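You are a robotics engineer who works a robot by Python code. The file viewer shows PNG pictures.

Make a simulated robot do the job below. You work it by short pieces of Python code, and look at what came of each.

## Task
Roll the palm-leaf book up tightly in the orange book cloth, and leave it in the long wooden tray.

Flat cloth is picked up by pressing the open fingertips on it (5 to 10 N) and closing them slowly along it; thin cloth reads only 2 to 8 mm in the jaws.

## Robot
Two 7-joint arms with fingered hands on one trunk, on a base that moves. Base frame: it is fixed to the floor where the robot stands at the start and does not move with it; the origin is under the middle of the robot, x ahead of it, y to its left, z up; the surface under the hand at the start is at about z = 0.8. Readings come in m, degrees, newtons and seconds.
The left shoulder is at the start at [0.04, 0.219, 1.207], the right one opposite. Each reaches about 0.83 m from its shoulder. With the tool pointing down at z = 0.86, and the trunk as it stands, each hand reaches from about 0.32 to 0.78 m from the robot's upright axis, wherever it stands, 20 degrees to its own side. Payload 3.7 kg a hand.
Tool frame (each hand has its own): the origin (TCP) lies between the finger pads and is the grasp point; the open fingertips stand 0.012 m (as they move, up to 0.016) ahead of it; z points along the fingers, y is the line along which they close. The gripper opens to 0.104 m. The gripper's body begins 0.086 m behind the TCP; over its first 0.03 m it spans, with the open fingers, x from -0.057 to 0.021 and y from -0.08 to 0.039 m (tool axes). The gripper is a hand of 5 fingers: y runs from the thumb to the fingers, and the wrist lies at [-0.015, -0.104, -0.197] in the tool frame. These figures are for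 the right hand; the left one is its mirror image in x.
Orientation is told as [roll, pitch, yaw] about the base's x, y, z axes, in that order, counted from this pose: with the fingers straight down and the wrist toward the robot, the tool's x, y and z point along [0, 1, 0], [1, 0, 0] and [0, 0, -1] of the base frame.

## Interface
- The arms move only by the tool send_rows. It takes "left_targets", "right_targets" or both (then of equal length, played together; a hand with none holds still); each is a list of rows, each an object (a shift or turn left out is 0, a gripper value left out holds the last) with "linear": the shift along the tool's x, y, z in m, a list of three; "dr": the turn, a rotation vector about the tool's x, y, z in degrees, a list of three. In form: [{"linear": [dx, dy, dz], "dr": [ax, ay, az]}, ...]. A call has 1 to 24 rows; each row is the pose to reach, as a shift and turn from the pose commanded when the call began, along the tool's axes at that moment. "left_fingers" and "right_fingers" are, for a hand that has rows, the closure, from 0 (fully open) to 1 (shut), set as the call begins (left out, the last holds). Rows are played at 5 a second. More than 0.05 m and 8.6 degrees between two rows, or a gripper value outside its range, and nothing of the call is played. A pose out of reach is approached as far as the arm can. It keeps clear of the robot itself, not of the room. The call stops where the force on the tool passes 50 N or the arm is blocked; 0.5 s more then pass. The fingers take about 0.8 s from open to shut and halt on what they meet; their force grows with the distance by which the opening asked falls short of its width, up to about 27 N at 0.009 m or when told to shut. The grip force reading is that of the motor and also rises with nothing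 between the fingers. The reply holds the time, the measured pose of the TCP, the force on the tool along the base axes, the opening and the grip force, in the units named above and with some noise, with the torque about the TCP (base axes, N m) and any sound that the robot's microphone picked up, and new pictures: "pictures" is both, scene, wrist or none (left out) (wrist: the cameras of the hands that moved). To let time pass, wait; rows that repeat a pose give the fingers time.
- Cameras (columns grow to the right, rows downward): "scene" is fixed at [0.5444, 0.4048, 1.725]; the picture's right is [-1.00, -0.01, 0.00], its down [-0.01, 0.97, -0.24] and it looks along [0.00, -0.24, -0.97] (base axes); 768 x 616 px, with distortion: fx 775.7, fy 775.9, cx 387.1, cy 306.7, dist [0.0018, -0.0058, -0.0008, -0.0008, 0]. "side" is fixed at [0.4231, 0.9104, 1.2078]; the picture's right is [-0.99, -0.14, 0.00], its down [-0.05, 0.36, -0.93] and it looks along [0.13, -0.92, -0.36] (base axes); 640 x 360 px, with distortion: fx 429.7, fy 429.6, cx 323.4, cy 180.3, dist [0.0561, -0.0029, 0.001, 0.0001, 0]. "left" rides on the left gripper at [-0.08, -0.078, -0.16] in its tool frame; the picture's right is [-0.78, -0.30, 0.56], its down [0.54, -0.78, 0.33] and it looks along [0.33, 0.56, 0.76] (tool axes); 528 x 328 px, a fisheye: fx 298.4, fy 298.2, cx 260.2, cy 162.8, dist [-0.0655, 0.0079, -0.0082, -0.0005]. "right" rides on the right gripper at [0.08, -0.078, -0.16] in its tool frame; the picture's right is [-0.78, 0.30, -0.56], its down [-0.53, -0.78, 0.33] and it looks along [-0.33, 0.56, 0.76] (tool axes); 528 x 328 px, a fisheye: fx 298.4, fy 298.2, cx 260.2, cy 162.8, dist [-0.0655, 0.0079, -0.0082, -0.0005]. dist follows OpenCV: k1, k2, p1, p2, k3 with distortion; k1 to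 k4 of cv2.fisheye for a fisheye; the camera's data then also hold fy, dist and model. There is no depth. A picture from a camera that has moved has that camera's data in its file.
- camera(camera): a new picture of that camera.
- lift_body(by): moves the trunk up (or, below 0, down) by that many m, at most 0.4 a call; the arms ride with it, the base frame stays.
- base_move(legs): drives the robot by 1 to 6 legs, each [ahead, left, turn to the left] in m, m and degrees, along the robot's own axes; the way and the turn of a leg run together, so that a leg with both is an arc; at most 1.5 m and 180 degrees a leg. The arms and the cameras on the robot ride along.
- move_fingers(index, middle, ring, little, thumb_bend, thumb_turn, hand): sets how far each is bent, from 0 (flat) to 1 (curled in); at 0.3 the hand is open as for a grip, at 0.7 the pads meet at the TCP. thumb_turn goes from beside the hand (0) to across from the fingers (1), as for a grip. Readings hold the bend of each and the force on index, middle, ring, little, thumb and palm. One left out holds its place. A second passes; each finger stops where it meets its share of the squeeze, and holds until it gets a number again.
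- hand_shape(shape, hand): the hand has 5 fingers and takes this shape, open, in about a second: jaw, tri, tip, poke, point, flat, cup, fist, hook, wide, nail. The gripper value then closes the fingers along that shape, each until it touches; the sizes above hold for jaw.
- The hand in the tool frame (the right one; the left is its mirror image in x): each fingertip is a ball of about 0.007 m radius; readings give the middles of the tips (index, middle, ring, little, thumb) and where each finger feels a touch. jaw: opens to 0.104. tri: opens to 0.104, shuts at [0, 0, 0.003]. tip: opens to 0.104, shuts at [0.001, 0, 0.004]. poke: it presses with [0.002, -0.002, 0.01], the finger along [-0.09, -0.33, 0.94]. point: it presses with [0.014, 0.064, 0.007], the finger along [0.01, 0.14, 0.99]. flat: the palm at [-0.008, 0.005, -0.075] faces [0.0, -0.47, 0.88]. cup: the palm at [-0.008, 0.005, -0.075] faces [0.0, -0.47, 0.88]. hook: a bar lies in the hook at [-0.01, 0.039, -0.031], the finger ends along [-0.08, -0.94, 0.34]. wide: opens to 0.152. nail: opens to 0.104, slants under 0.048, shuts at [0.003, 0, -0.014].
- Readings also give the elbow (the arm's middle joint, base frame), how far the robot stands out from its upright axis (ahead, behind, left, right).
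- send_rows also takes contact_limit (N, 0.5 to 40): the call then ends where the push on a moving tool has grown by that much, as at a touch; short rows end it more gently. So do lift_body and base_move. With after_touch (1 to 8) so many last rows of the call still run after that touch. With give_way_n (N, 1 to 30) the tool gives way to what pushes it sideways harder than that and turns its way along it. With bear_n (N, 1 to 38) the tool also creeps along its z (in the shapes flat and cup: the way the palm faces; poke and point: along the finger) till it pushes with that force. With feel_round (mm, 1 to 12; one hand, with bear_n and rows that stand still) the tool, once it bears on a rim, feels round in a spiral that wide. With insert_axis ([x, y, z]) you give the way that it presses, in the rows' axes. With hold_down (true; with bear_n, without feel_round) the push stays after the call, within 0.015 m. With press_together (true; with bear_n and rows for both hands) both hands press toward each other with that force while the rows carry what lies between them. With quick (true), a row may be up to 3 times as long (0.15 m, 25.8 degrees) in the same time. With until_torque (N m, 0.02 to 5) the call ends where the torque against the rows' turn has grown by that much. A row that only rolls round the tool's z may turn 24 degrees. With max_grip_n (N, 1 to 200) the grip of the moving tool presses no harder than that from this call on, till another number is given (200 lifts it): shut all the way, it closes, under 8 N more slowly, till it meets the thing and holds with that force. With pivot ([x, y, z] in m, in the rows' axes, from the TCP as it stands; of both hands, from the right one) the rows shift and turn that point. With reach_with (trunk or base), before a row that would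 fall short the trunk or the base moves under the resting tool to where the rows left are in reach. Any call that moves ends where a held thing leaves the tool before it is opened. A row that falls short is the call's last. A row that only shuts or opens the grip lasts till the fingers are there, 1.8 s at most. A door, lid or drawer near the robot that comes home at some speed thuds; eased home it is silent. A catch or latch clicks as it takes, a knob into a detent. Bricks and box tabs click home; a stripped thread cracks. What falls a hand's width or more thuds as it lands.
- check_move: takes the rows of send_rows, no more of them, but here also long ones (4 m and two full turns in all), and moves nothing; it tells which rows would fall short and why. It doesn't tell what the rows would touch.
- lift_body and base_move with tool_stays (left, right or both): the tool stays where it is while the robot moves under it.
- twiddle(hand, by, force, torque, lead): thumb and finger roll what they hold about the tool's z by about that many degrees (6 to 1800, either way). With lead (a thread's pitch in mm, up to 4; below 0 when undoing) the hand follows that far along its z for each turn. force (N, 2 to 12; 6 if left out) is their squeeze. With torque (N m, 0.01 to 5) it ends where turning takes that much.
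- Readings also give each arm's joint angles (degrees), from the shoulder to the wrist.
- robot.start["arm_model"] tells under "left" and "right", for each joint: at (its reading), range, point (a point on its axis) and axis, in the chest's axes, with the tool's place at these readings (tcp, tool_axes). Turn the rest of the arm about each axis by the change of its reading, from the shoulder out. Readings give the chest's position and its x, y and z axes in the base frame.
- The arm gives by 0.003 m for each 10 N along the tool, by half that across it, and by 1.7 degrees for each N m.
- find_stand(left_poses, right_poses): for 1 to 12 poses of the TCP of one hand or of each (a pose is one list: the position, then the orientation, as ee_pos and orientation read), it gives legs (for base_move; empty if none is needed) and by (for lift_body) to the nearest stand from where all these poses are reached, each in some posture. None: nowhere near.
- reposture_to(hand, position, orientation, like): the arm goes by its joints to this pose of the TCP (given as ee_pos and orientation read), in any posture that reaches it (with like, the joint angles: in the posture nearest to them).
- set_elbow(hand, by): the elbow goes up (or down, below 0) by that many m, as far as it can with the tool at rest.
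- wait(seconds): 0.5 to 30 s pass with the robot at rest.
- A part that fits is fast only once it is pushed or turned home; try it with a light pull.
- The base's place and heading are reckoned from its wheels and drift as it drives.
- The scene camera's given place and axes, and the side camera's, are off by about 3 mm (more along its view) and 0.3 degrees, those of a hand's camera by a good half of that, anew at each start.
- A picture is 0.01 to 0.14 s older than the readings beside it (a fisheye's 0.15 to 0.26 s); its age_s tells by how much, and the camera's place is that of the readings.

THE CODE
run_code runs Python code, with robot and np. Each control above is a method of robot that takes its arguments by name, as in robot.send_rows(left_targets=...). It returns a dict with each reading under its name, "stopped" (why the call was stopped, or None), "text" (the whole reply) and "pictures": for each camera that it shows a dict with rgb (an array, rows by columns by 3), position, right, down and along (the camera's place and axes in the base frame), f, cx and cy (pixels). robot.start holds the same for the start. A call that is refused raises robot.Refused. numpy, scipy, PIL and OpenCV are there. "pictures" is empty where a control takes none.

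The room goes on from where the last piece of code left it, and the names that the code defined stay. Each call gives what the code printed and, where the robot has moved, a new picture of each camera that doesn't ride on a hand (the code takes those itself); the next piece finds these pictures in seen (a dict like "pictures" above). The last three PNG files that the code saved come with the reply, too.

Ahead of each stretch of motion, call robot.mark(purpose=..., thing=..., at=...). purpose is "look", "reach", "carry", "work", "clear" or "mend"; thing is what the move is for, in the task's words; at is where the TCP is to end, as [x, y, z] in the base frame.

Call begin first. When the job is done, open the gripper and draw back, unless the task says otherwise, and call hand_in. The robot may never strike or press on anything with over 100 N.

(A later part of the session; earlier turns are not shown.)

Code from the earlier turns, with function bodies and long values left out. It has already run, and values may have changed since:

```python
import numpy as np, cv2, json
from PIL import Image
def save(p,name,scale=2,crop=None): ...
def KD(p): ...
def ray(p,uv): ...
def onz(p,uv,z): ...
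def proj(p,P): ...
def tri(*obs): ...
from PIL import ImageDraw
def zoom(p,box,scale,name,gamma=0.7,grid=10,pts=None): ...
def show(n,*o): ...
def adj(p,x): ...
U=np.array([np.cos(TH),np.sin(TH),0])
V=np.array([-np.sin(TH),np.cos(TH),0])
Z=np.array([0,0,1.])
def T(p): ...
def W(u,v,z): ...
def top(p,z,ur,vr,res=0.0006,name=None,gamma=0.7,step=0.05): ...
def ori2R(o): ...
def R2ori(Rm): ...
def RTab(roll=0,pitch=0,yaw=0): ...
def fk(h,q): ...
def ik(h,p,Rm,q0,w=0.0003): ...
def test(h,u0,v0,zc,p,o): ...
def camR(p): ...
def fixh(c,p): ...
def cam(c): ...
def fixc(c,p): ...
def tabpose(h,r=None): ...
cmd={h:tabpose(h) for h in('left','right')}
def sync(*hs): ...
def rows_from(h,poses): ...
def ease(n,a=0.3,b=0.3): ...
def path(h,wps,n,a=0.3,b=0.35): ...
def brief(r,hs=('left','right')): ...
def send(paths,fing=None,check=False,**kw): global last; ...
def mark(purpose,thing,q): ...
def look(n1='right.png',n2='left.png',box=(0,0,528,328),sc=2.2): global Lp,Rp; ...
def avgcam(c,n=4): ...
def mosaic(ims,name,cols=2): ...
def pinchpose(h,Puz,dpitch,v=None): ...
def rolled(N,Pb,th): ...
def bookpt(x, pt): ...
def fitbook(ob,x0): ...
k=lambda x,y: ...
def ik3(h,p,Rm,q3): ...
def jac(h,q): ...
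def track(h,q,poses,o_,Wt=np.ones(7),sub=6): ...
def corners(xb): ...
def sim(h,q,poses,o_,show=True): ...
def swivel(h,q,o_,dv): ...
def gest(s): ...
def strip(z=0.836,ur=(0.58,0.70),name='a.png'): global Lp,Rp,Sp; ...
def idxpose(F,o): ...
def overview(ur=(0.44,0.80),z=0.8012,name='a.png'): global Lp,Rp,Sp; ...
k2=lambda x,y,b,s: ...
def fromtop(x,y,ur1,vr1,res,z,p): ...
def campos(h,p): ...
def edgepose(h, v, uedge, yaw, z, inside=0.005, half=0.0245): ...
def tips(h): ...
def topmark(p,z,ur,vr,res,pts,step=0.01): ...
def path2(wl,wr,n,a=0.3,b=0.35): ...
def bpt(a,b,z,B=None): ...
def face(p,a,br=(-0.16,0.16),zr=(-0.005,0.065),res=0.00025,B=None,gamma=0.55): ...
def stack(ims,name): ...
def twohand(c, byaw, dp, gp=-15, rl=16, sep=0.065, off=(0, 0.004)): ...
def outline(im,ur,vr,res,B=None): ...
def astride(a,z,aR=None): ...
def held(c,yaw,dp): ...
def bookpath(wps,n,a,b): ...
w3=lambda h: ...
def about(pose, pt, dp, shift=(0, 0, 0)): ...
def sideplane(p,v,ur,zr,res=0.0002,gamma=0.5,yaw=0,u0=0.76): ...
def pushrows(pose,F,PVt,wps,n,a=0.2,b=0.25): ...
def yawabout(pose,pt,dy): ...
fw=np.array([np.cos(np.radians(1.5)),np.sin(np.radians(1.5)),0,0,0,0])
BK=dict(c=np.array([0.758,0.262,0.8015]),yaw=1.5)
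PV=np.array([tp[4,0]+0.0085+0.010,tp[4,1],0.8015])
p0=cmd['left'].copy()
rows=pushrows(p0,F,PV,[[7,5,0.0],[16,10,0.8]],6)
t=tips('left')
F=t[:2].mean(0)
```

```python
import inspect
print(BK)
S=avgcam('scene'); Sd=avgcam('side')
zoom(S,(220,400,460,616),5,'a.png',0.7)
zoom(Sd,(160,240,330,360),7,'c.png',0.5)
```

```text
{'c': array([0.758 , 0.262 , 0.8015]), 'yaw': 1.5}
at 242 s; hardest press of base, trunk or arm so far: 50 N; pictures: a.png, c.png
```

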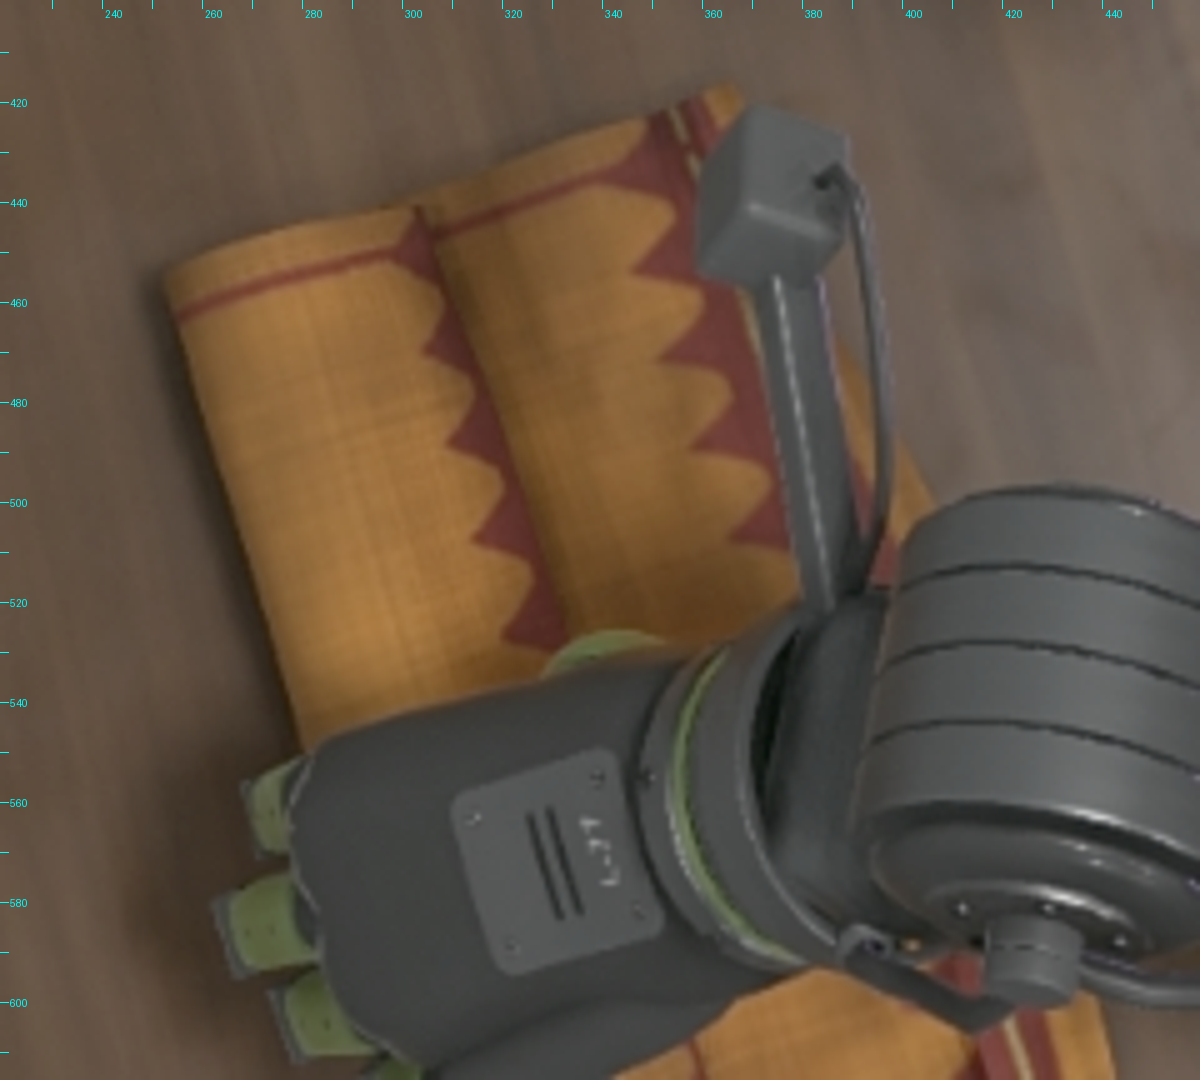

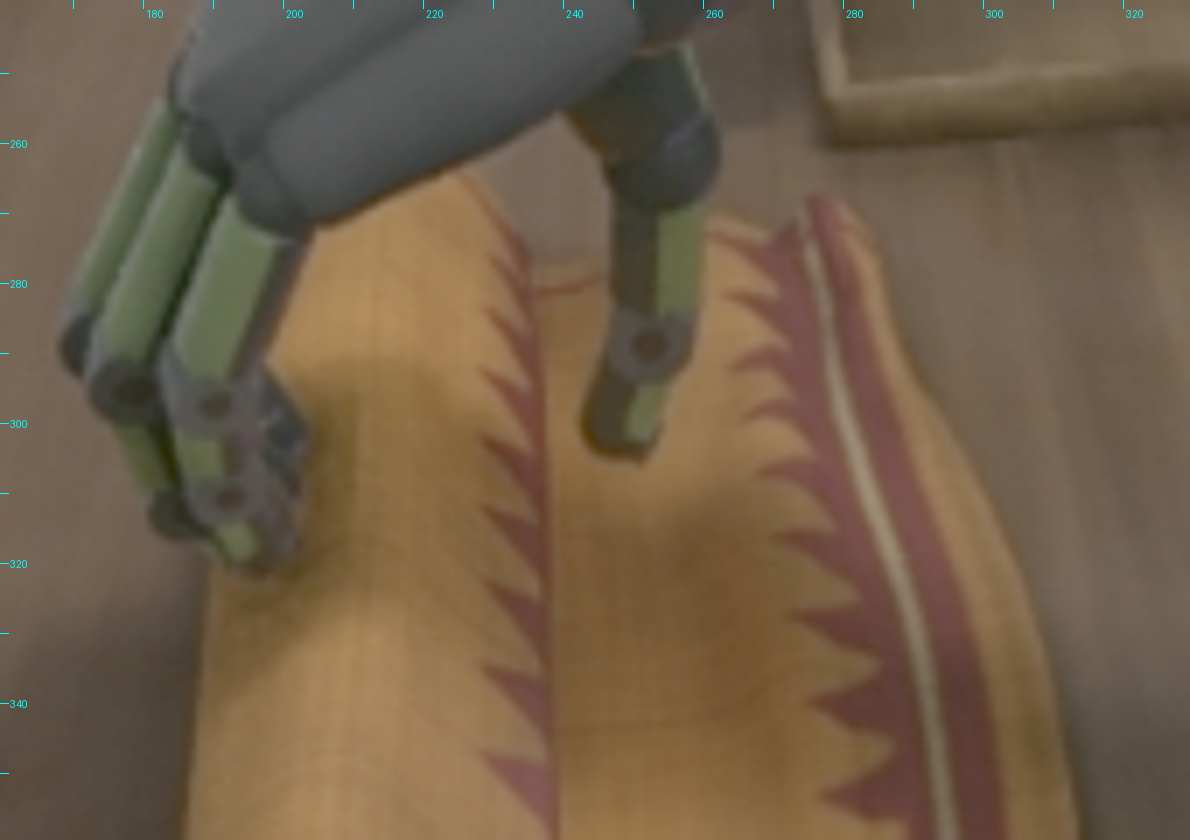

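```python
Lp=avgcam('left');Rp=avgcam('right')
zoom(Lp,(230,60,510,280),4.2,'left.png',0.6)
zoom(Rp,(60,0,260,160),5.5,'right.png',0.6)
sc=[(304.5,470),(308.5,488),(314,507.5),(319.5,527)]
lf=[(404,162),(377,179),(349,196),(323,213)]
for a_,b_ in zip(sc,lf):
    X,e=tri((S,a_),(Lp,b_));print(np.round(T(X),4),e, proj(Sd,X[None]),proj(Rp,X[None]))
```

```text
[0.7239 0.1594 0.8317] [0.0011, 0.0011] [[229.4733 274.2274]] [[185.4924  87.9859]]
[0.7242 0.1805 0.8322] [0.0018, 0.0018] [[228.6853 281.9448]] [[169.8099  75.0099]]
[0.7233 0.2024 0.8345] [0.0016, 0.0016] [[228.5466 289.3977]] [[153.9109  61.1967]]
[0.7229 0.2242 0.8327] [0.0015, 0.0015] [[228.286  299.8562]] [[137.5332  50.6494]]
at 242 s; hardest press of base, trunk or arm so far: 50 N; pictures: left.png, right.png
```

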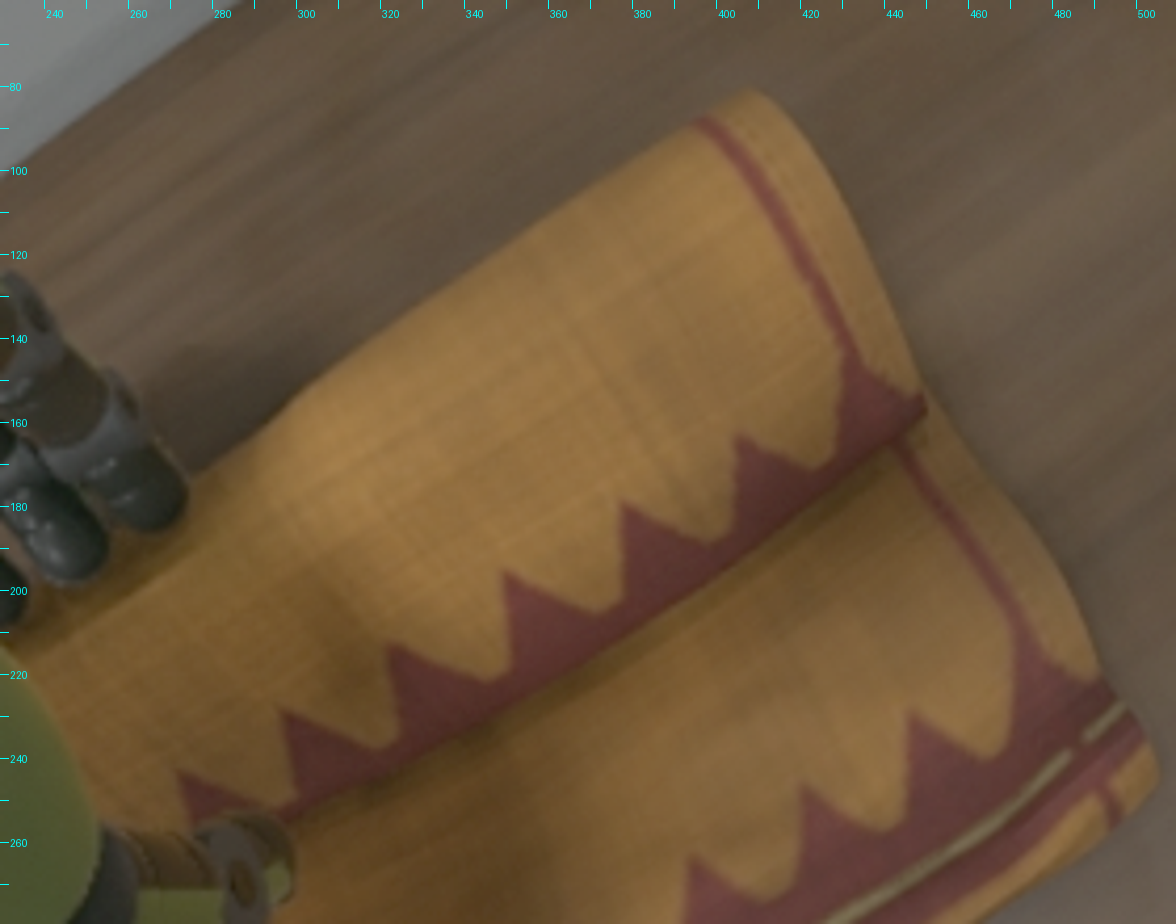

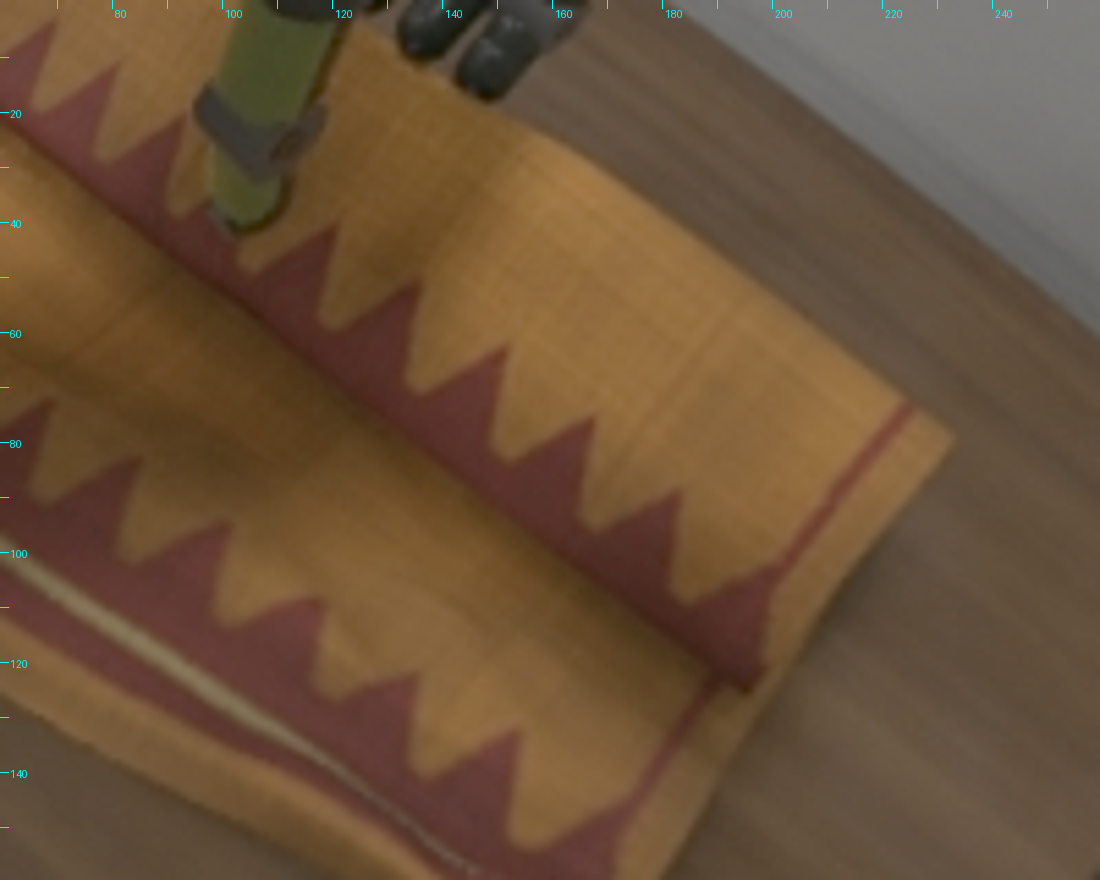

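```python
p0=cmd['left'].copy()
t=tips('left');F=t[:2].mean(0)
rows=pushrows(p0,F,PV,[[5,1,0.6],[8,2,2.5],[7,3,5]],5)
mark('work','palm-leaf book in the orange cloth: roll it over',rows[-1])
r=send({'left':rows})
t=tips('left');F=t[:2].mean(0);print(t,F,np.hypot((F-PV)@fw[:3],F[2]-PV[2]))
zoom(cam('side'),(160,240,330,360),7,'c.png',0.5)
look()
```

```text
t 243.3 stopped None
left pose [0.7202 0.2537 0.8633 0.5    0.8    1.6   ] F [-0.1  0.7  0.8] w 0.0489 gf 0.0 ff [0.1, 0.0, 0.1, 0.0, 0.0, 0.2] 
   q [42.2, 11.2, -36.2, 79.5, 11.4, -78.7, 34.9] elbow [0.377 0.418 0.988]
["left joints allow a turn about the tool's z of: [90.0, -80.0]", 'hardest press of base, trunk or arm so far: 50 N', 'stops so far: 1']
[[0.7501 0.2492 0.8593]
 [0.7491 0.2635 0.8589]
 [0.7477 0.2819 0.8617]
 [0.7454 0.2951 0.8748]
 [0.6862 0.2529 0.8609]] [0.7496 0.2564 0.8591] 0.05761451916401659
at 243 s; hardest press of base, trunk or arm so far: 50 N; pictures: scene, side, c.png, right.png, left.png
```

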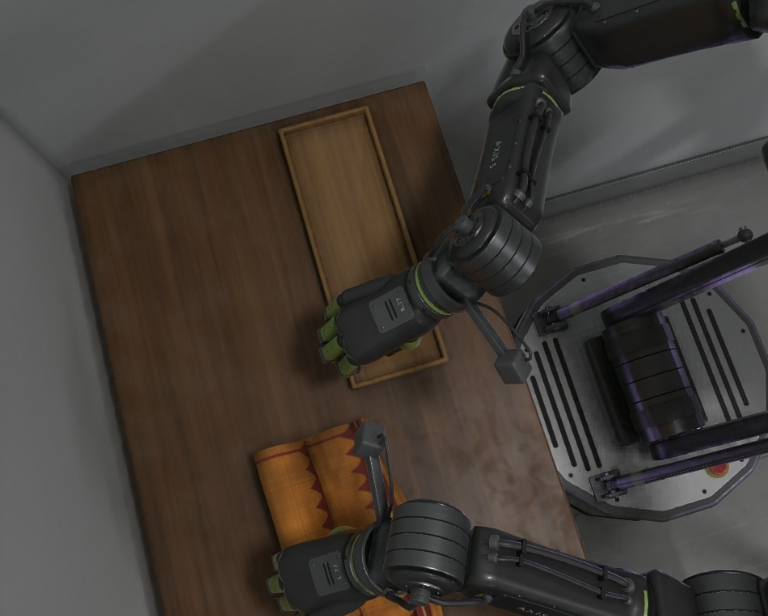

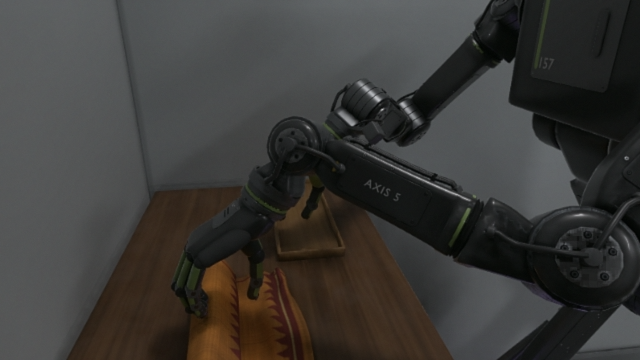

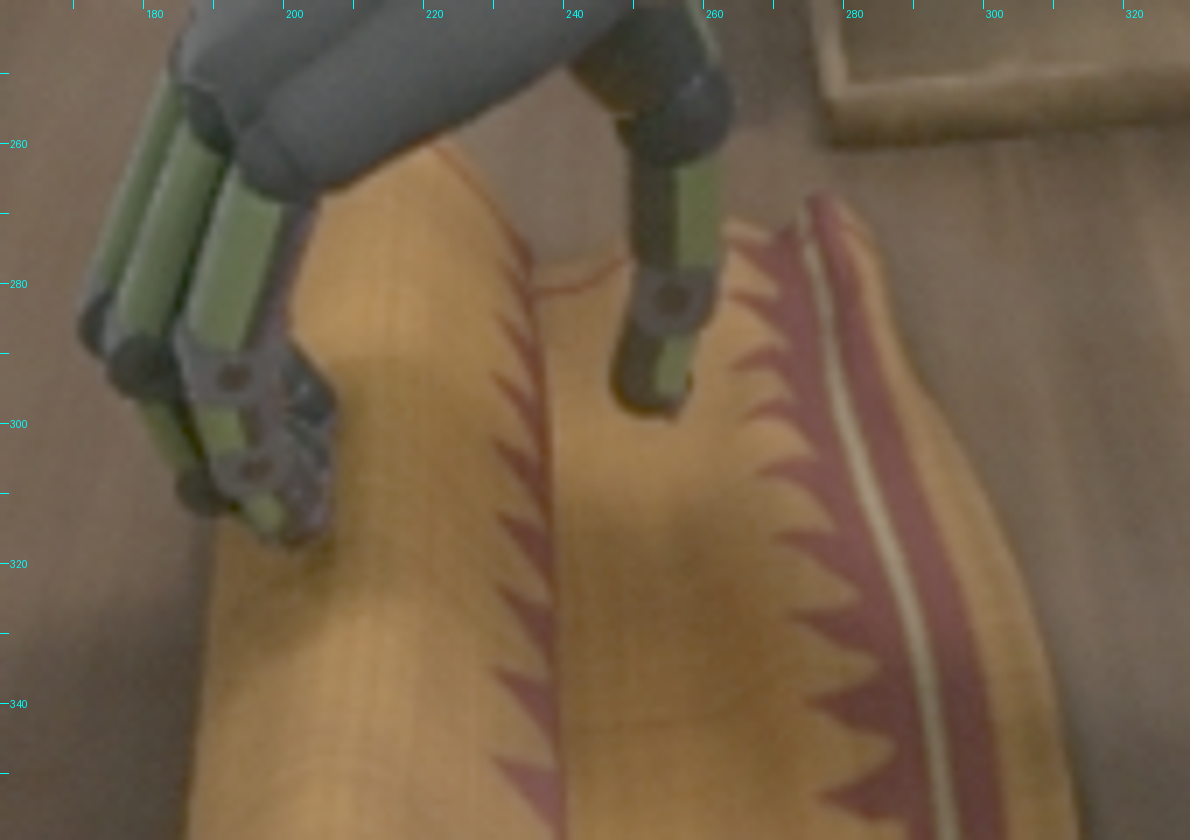

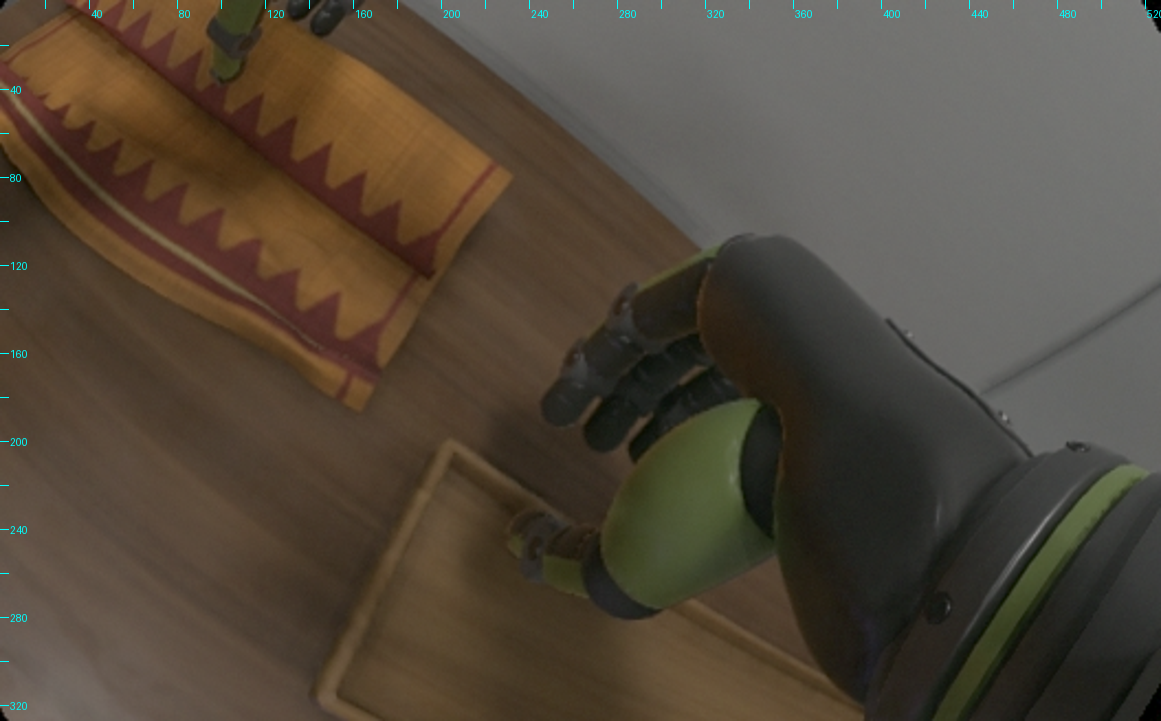

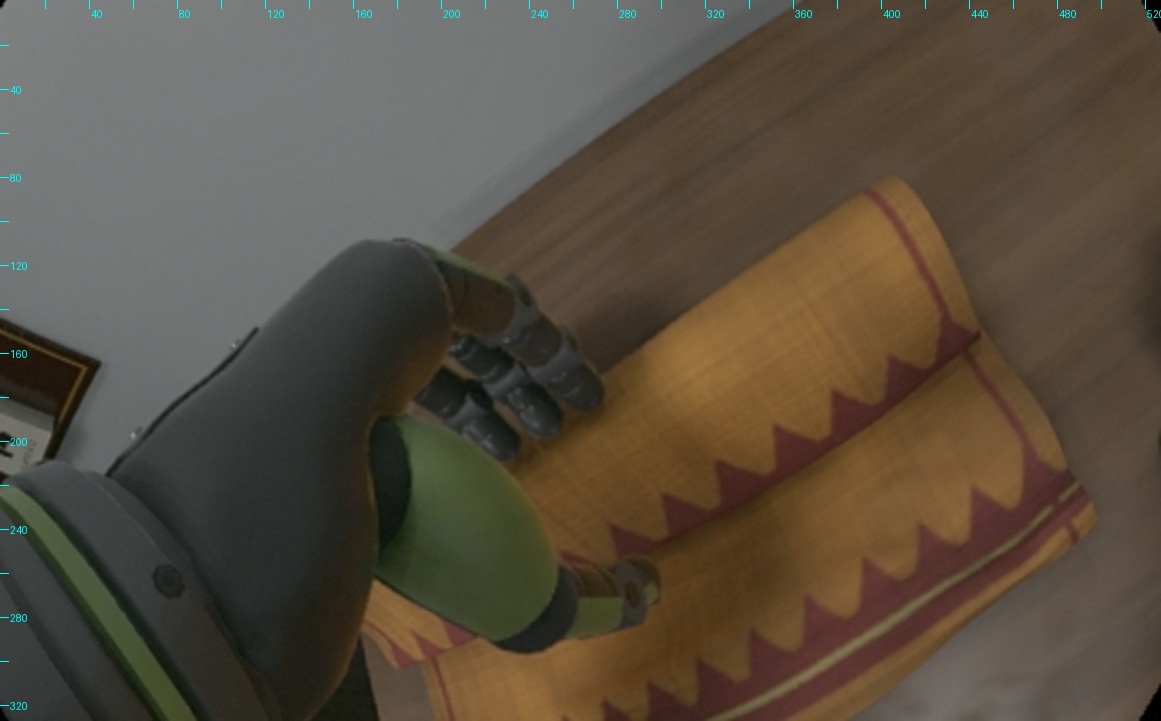

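```python
S=avgcam('scene'); Sd=avgcam('side');Lp=avgcam('left');Rp=avgcam('right')
zoom(S,(220,400,460,616),5,'a.png',0.7)
zoom(Lp,(140,60,510,328),3.2,'left.png',0.6)
zoom(Rp,(0,0,260,200),4.5,'right.png',0.6)
for n_,p_ in (('S',S),('Sd',Sd),('L',Lp),('R',Rp)): print(n_,np.round(T(p_['position']),4))
```

```text
S [0.6405 0.2164 1.728 ]
Sd [0.6738 0.7368 1.2054]
L [0.6492 0.1724 1.0239]
R [0.5055 0.1375 1.031 ]
at 243 s; hardest press of base, trunk or arm so far: 50 N; pictures: a.png, left.png, right.png
```

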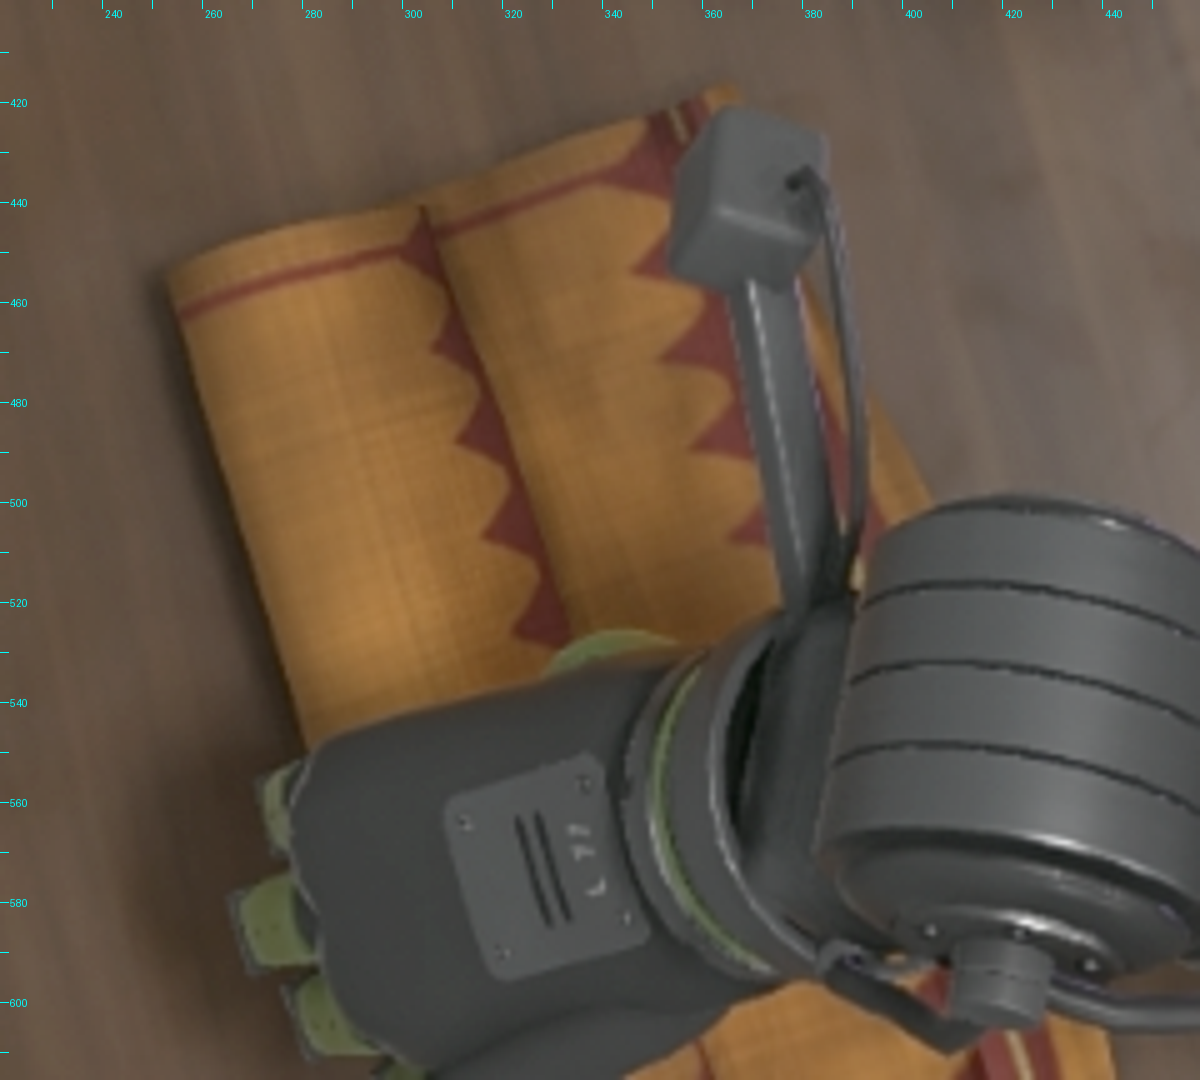

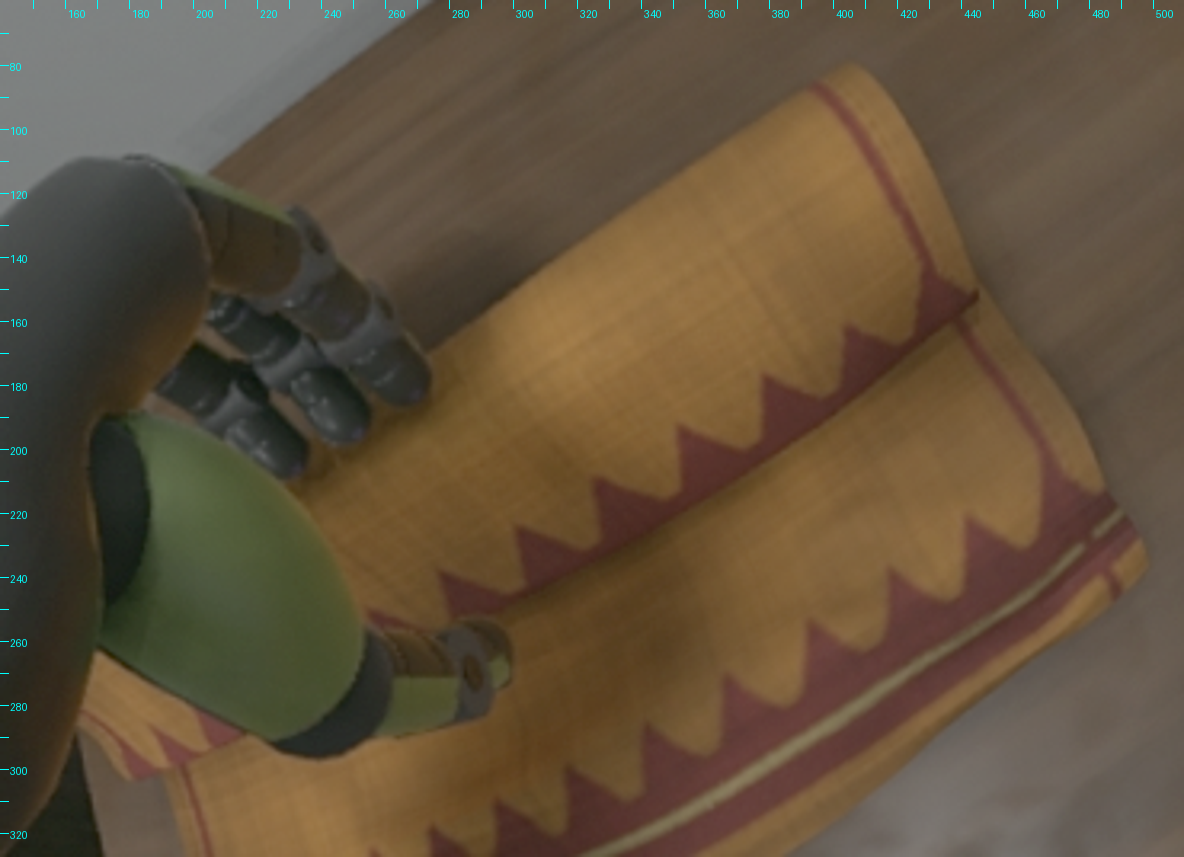

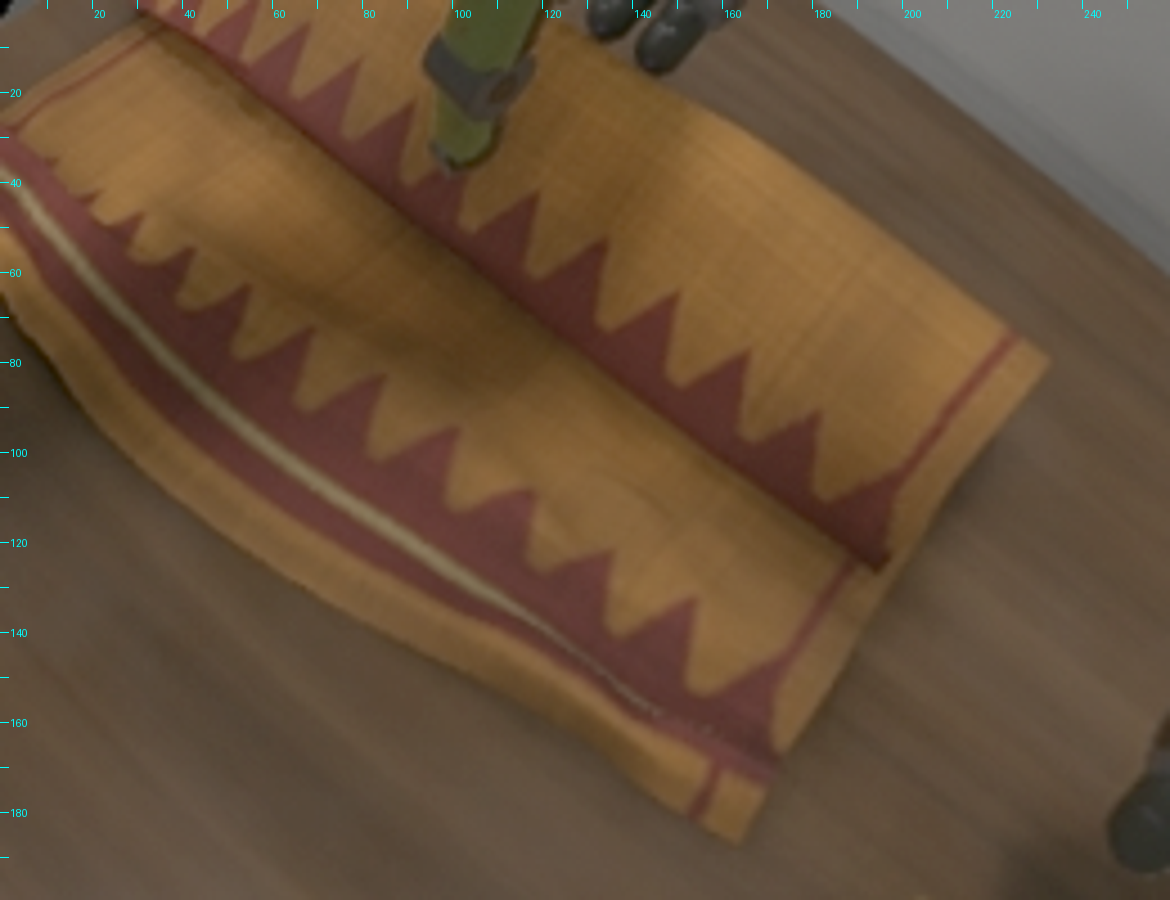

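```python
def xs(P):  # table pt -> cross-section coords (along fw from PV0, z)
    P=np.atleast_2d(P);return np.c_[(P-np.array([0.7486,0.2531,0.8015]))@fw[:3]+0.7486,P[:,2]]
def xsec(lines,pts,rects=(),ur=(0.66,0.80),zr=(0.795,0.875),name='x.png',res=0.00013):
    Wd=int((ur[1]-ur[0])/res);Hh=int((zr[1]-zr[0])/res);im=Image.new('RGB',(Wd,Hh),'white');d=ImageDraw.Draw(im)
    f=lambda q:((q[0]-ur[0])/res,(zr[1]-q[1])/res)
    for u in np.arange(np.ceil(ur[0]*100)/100,ur[1],0.01): d.line([f((u,zr[0])),f((u,zr[1]))],fill=(220,220,220));d.text((f((u,0))[0]+2,2),'%.2f'%u,fill='black')
    for z in np.arange(np.ceil(zr[0]*100)/100,zr[1],0.01): d.line([f((ur[0],z)),f((ur[1],z))],fill=(220,220,220));d.text((2,f((0,z))[1]),'%.2f'%z,fill='black')
    for p,uv,col in lines:
        o,dd=ray(p,uv);A=xs(np.array([T(o),T(o+dd*1.5)]));d.line([f(A[0]),f(A[1])],fill=col,width=1)
    for P,col,rad in pts:
        q=f(xs(P)[0]);rr=max(rad/res,3);d.ellipse([q[0]-rr,q[1]-rr,q[0]+rr,q[1]+rr],outline=col)
    for (pu,pz,th,ww,hh_,col) in rects:
        c,s=np.cos(np.radians(th)),np.sin(np.radians(th));C=[(0,0),(ww,0),(ww,hh_),(0,hh_),(0,0)]
        d.line([f((pu+a*c-b*s,pz+a*s+b*c)) for a,b in C],fill=col,width=2)
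    im.save(name)
pts=[]
sc=[(305.5,470),(310,488),(315.5,507.5),(321.5,527)];lf=[(403,161),(378,176),(351,192),(324,208)];rt=[(182,90),(166,77),(150,64),(134.5,52)]
for a_,b_,c_ in zip(sc,lf,rt):
    X,e=tri((S,a_),(Lp,b_),(Rp,c_));print(np.round(T(X),4),e);pts.append((T(X),'red',0))
pts+=[(x,'green',0.007) for x in tips('left')]
lines=[(S,(267,500),'blue'),(S,(279,540),'blue'),(S,(324,500),'blue'),(S,(332,522),'blue'),
 (Lp,(340,119),'orange'),(Lp,(300,148),'orange'),(Lp,(350,219),'orange'),(Lp,(310,245),'orange'),
 (Rp,(180,40),'magenta'),(Rp,(160,25),'magenta'),(Rp,(140,87),'magenta'),(Rp,(100,56),'magenta'),
 (Sd,(188.5,330),'cyan'),(Sd,(186.5,355),'cyan'),(Sd,(238.5,320),'cyan'),(Sd,(240,350),'cyan')]
xsec(lines,pts,[(0.7486,0.8015,66,0.045,0.034,'gray'),(0.7486,0.8015,90,0.045,0.034,'black')])
```

```text
[0.7225 0.1604 0.8277] [0.0022, 0.0017, 0.0007]
[0.7225 0.1814 0.8286] [0.0025, 0.0015, 0.001]
[0.722  0.2035 0.83  ] [0.0022, 0.0014, 0.0008]
[0.721  0.2256 0.8312] [0.002, 0.0017, 0.0006]
at 243 s; hardest press of base, trunk or arm so far: 50 N; pictures: x.png
```

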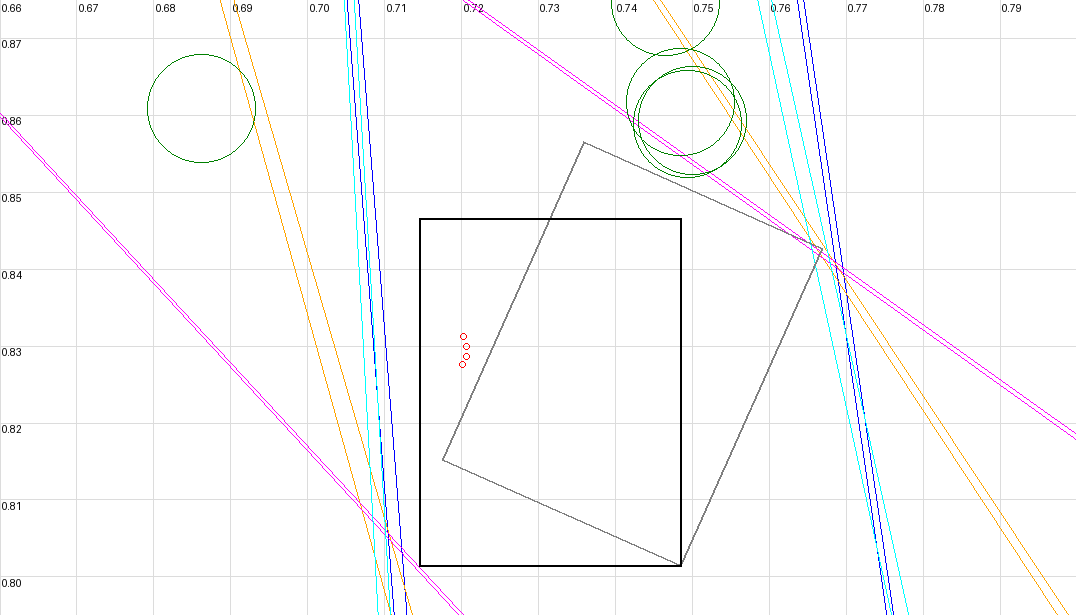

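```python
def avgn(c,n=16):
    ps=[cam(c) for i in range(n)];p=dict(ps[-1]);p['rgb']=np.mean([np.asarray(q['rgb'],np.float32) for q in ps],0);
    for k_ in ('position','right','down','along'): p[k_]=np.mean([np.asarray(q[k_]) for q in ps],0)
    return p
La=avgn('left',20);Ra=avgn('right',20);Sa=avgn('scene',12);Sda=avgn('side',12)
def hp(p,s1=0.6,s2=4):
    g=np.log(np.asarray(p['rgb'],np.float32)[...,:2].mean(2)+3);return cv2.GaussianBlur(g,(0,0),s1)-cv2.GaussianBlur(g,(0,0),s2)
def showhp(p,box,sc,name,gain=2500):
    h_=np.clip(128+gain*hp(p),0,255).astype(np.uint8);q=dict(p);q['rgb']=np.dstack([h_]*3);zoom(q,box,sc,name,1.0)
showhp(La,(230,60,510,280),4.2,'left.png');showhp(Ra,(60,0,260,160),5.5,'right.png');showhp(Sda,(160,240,330,360),7,'c.png')
```

```text
at 243 s; hardest press of base, trunk or arm so far: 50 N; pictures: left.png, right.png, c.png
```

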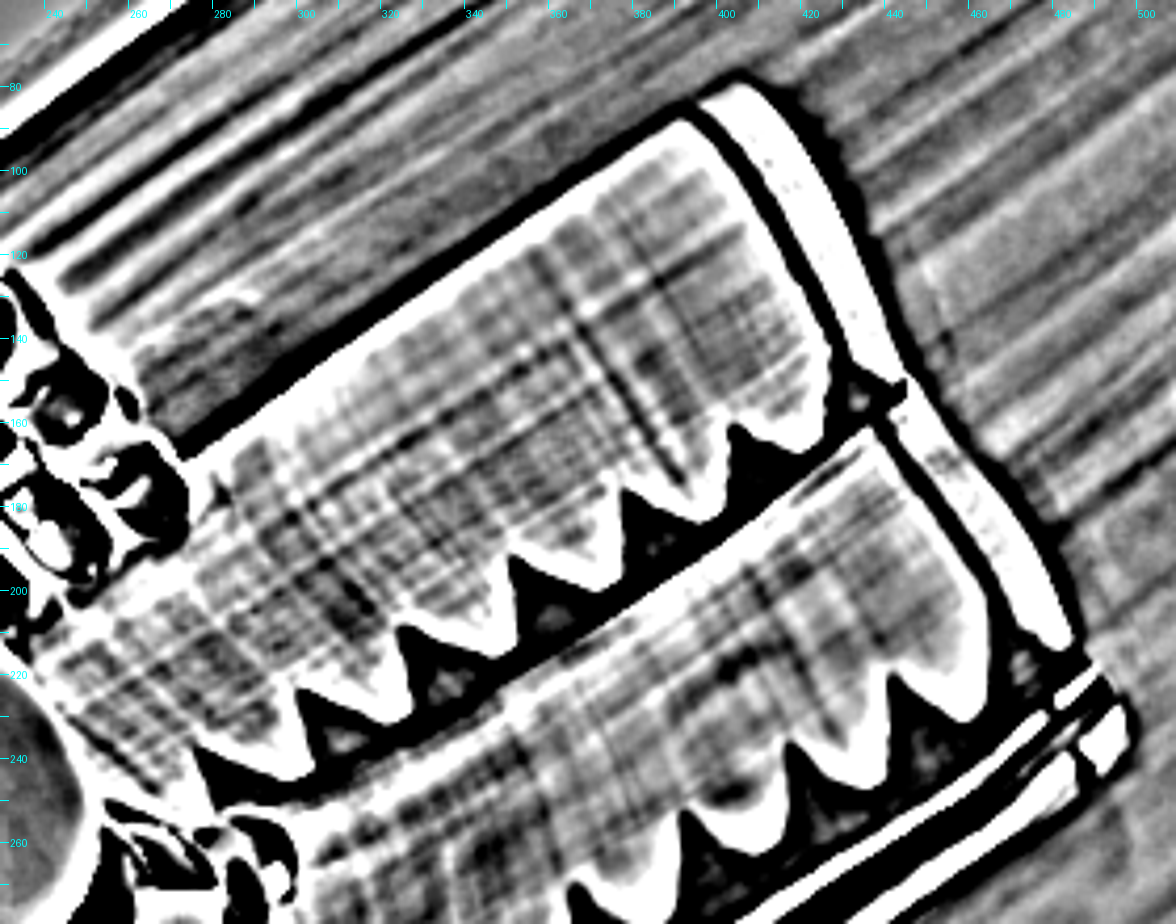

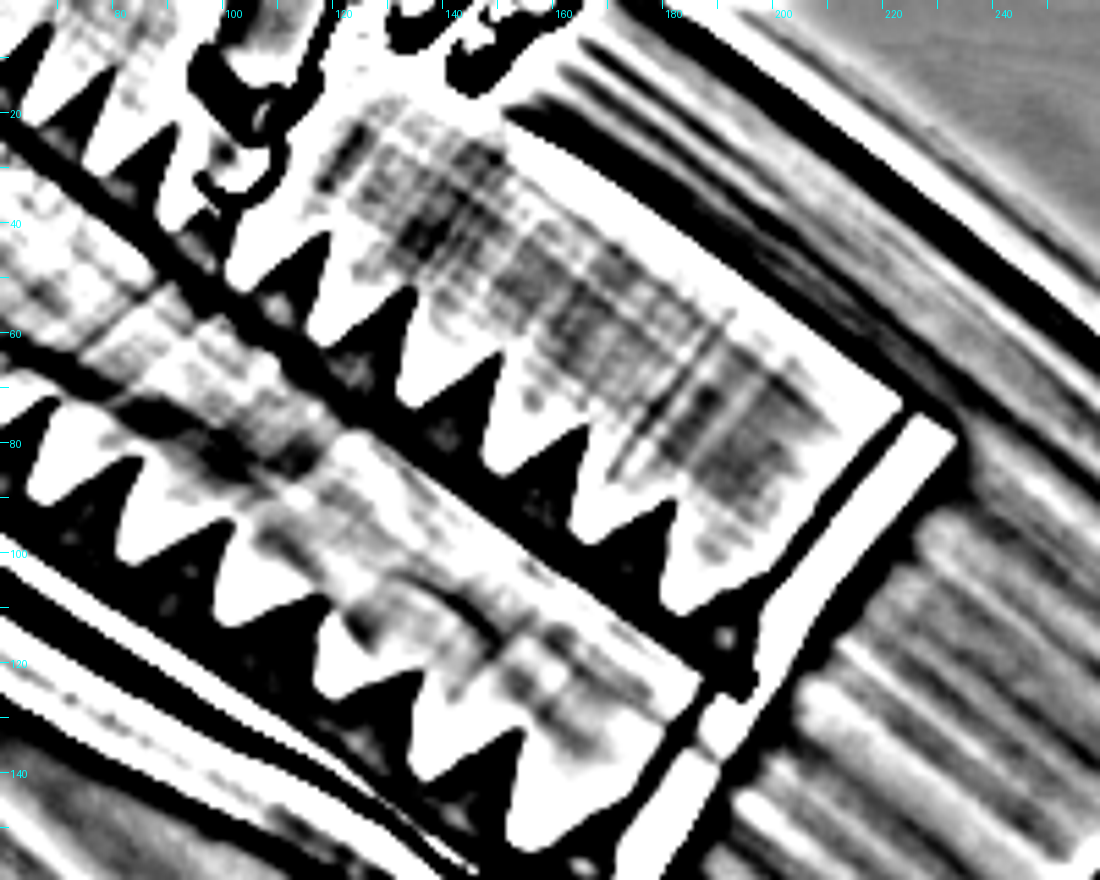

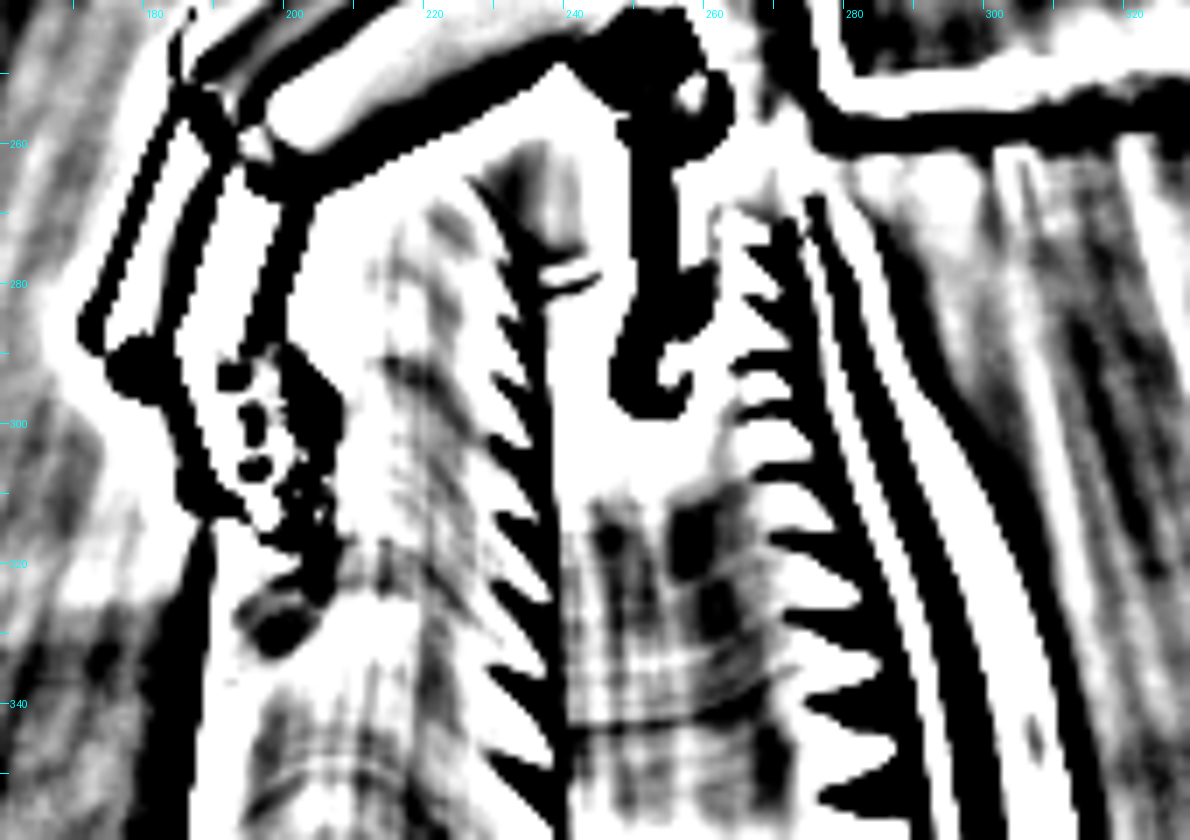

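```python
Sda=avgn('side',40)
g=np.log(np.asarray(Sda['rgb'],np.float32)[...,:2].mean(2)+3)
h_=cv2.GaussianBlur(g,(0,0),sigmaX=0.8,sigmaY=0.4)-cv2.GaussianBlur(g,(0,0),sigmaX=0.8,sigmaY=2.0)
q=dict(Sda);q['rgb']=np.dstack([np.clip(128+5000*h_,0,255).astype(np.uint8)]*3);zoom(q,(180,305,280,360),12,'c.png',1.0)
```

```text
at 243 s; hardest press of base, trunk or arm so far: 50 N; pictures: c.png
```

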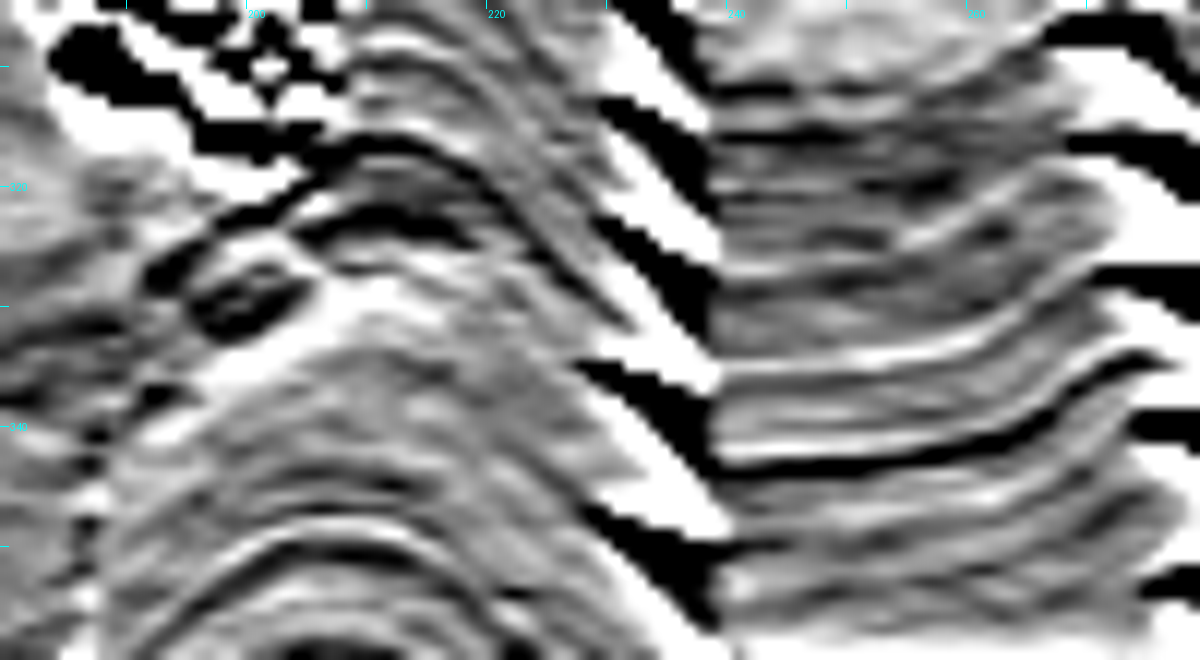

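```python
ax=np.cross([0,0,1.],fw[:3])
def onz(p,uv,z):
    o,d=ray(p,uv);o=T(o);d=T(o*0+d) if False else np.array([d@U,d@V,d@Z]);return o+d*(z-o[2])/d[2]
def onplane(p,uv,P0):
    o,d=ray(p,uv);o=T(o);d=np.array([d@U,d@V,d@Z]);return o+d*((P0-o)@ax)/(d@ax)
P0=onz(Sda,(241,343.5),0.802);print(P0)
line=[(241,343.5),(250,343.3),(260,341.7),(266,339),(272,335),(232,331.5),(226,326.5),(220,320),(215,317),(211,316.3),(206,318),(200,322.3),(193,327)]
pp=[onplane(Sda,a_,P0) for a_ in line];print(np.round(pp,4))
l2=[(222,357.5),(218,353.5),(213,351),(207,350),(202,351),(197,354.5),(192,359)]
P1=onplane(Sda,(211,316.3),P0);P1=onz(Sda,(207,350),P1[2]);p2=[onplane(Sda,a_,P1) for a_ in l2];print(P1)
xsec(lines,pts+[(x,'blue',0) for x in pp]+[(x,'black',0) for x in p2],[(0.7486,0.8015,66,0.045,0.034,'gray'),(0.766,0.8015,90,0.045,0.034,'black')],ur=(0.65,0.79))
```

```text
[0.7068 0.2771 0.802 ]
[[0.7068 0.2771 0.802 ]
 [0.6953 0.2768 0.8003]
 [0.6824 0.2764 0.8005]
 [0.6745 0.2762 0.8035]
 [0.6664 0.276  0.8086]
 [0.7167 0.2773 0.8229]
 [0.7235 0.2775 0.8318]
 [0.73   0.2777 0.843 ]
 [0.7356 0.2778 0.8485]
 [0.7403 0.278  0.8503]
 [0.7464 0.2781 0.8487]
 [0.7541 0.2783 0.8435]
 [0.763  0.2786 0.8379]]
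[0.7401 0.3355 0.8503]
at 243 s; hardest press of base, trunk or arm so far: 50 N; pictures: x.png
```

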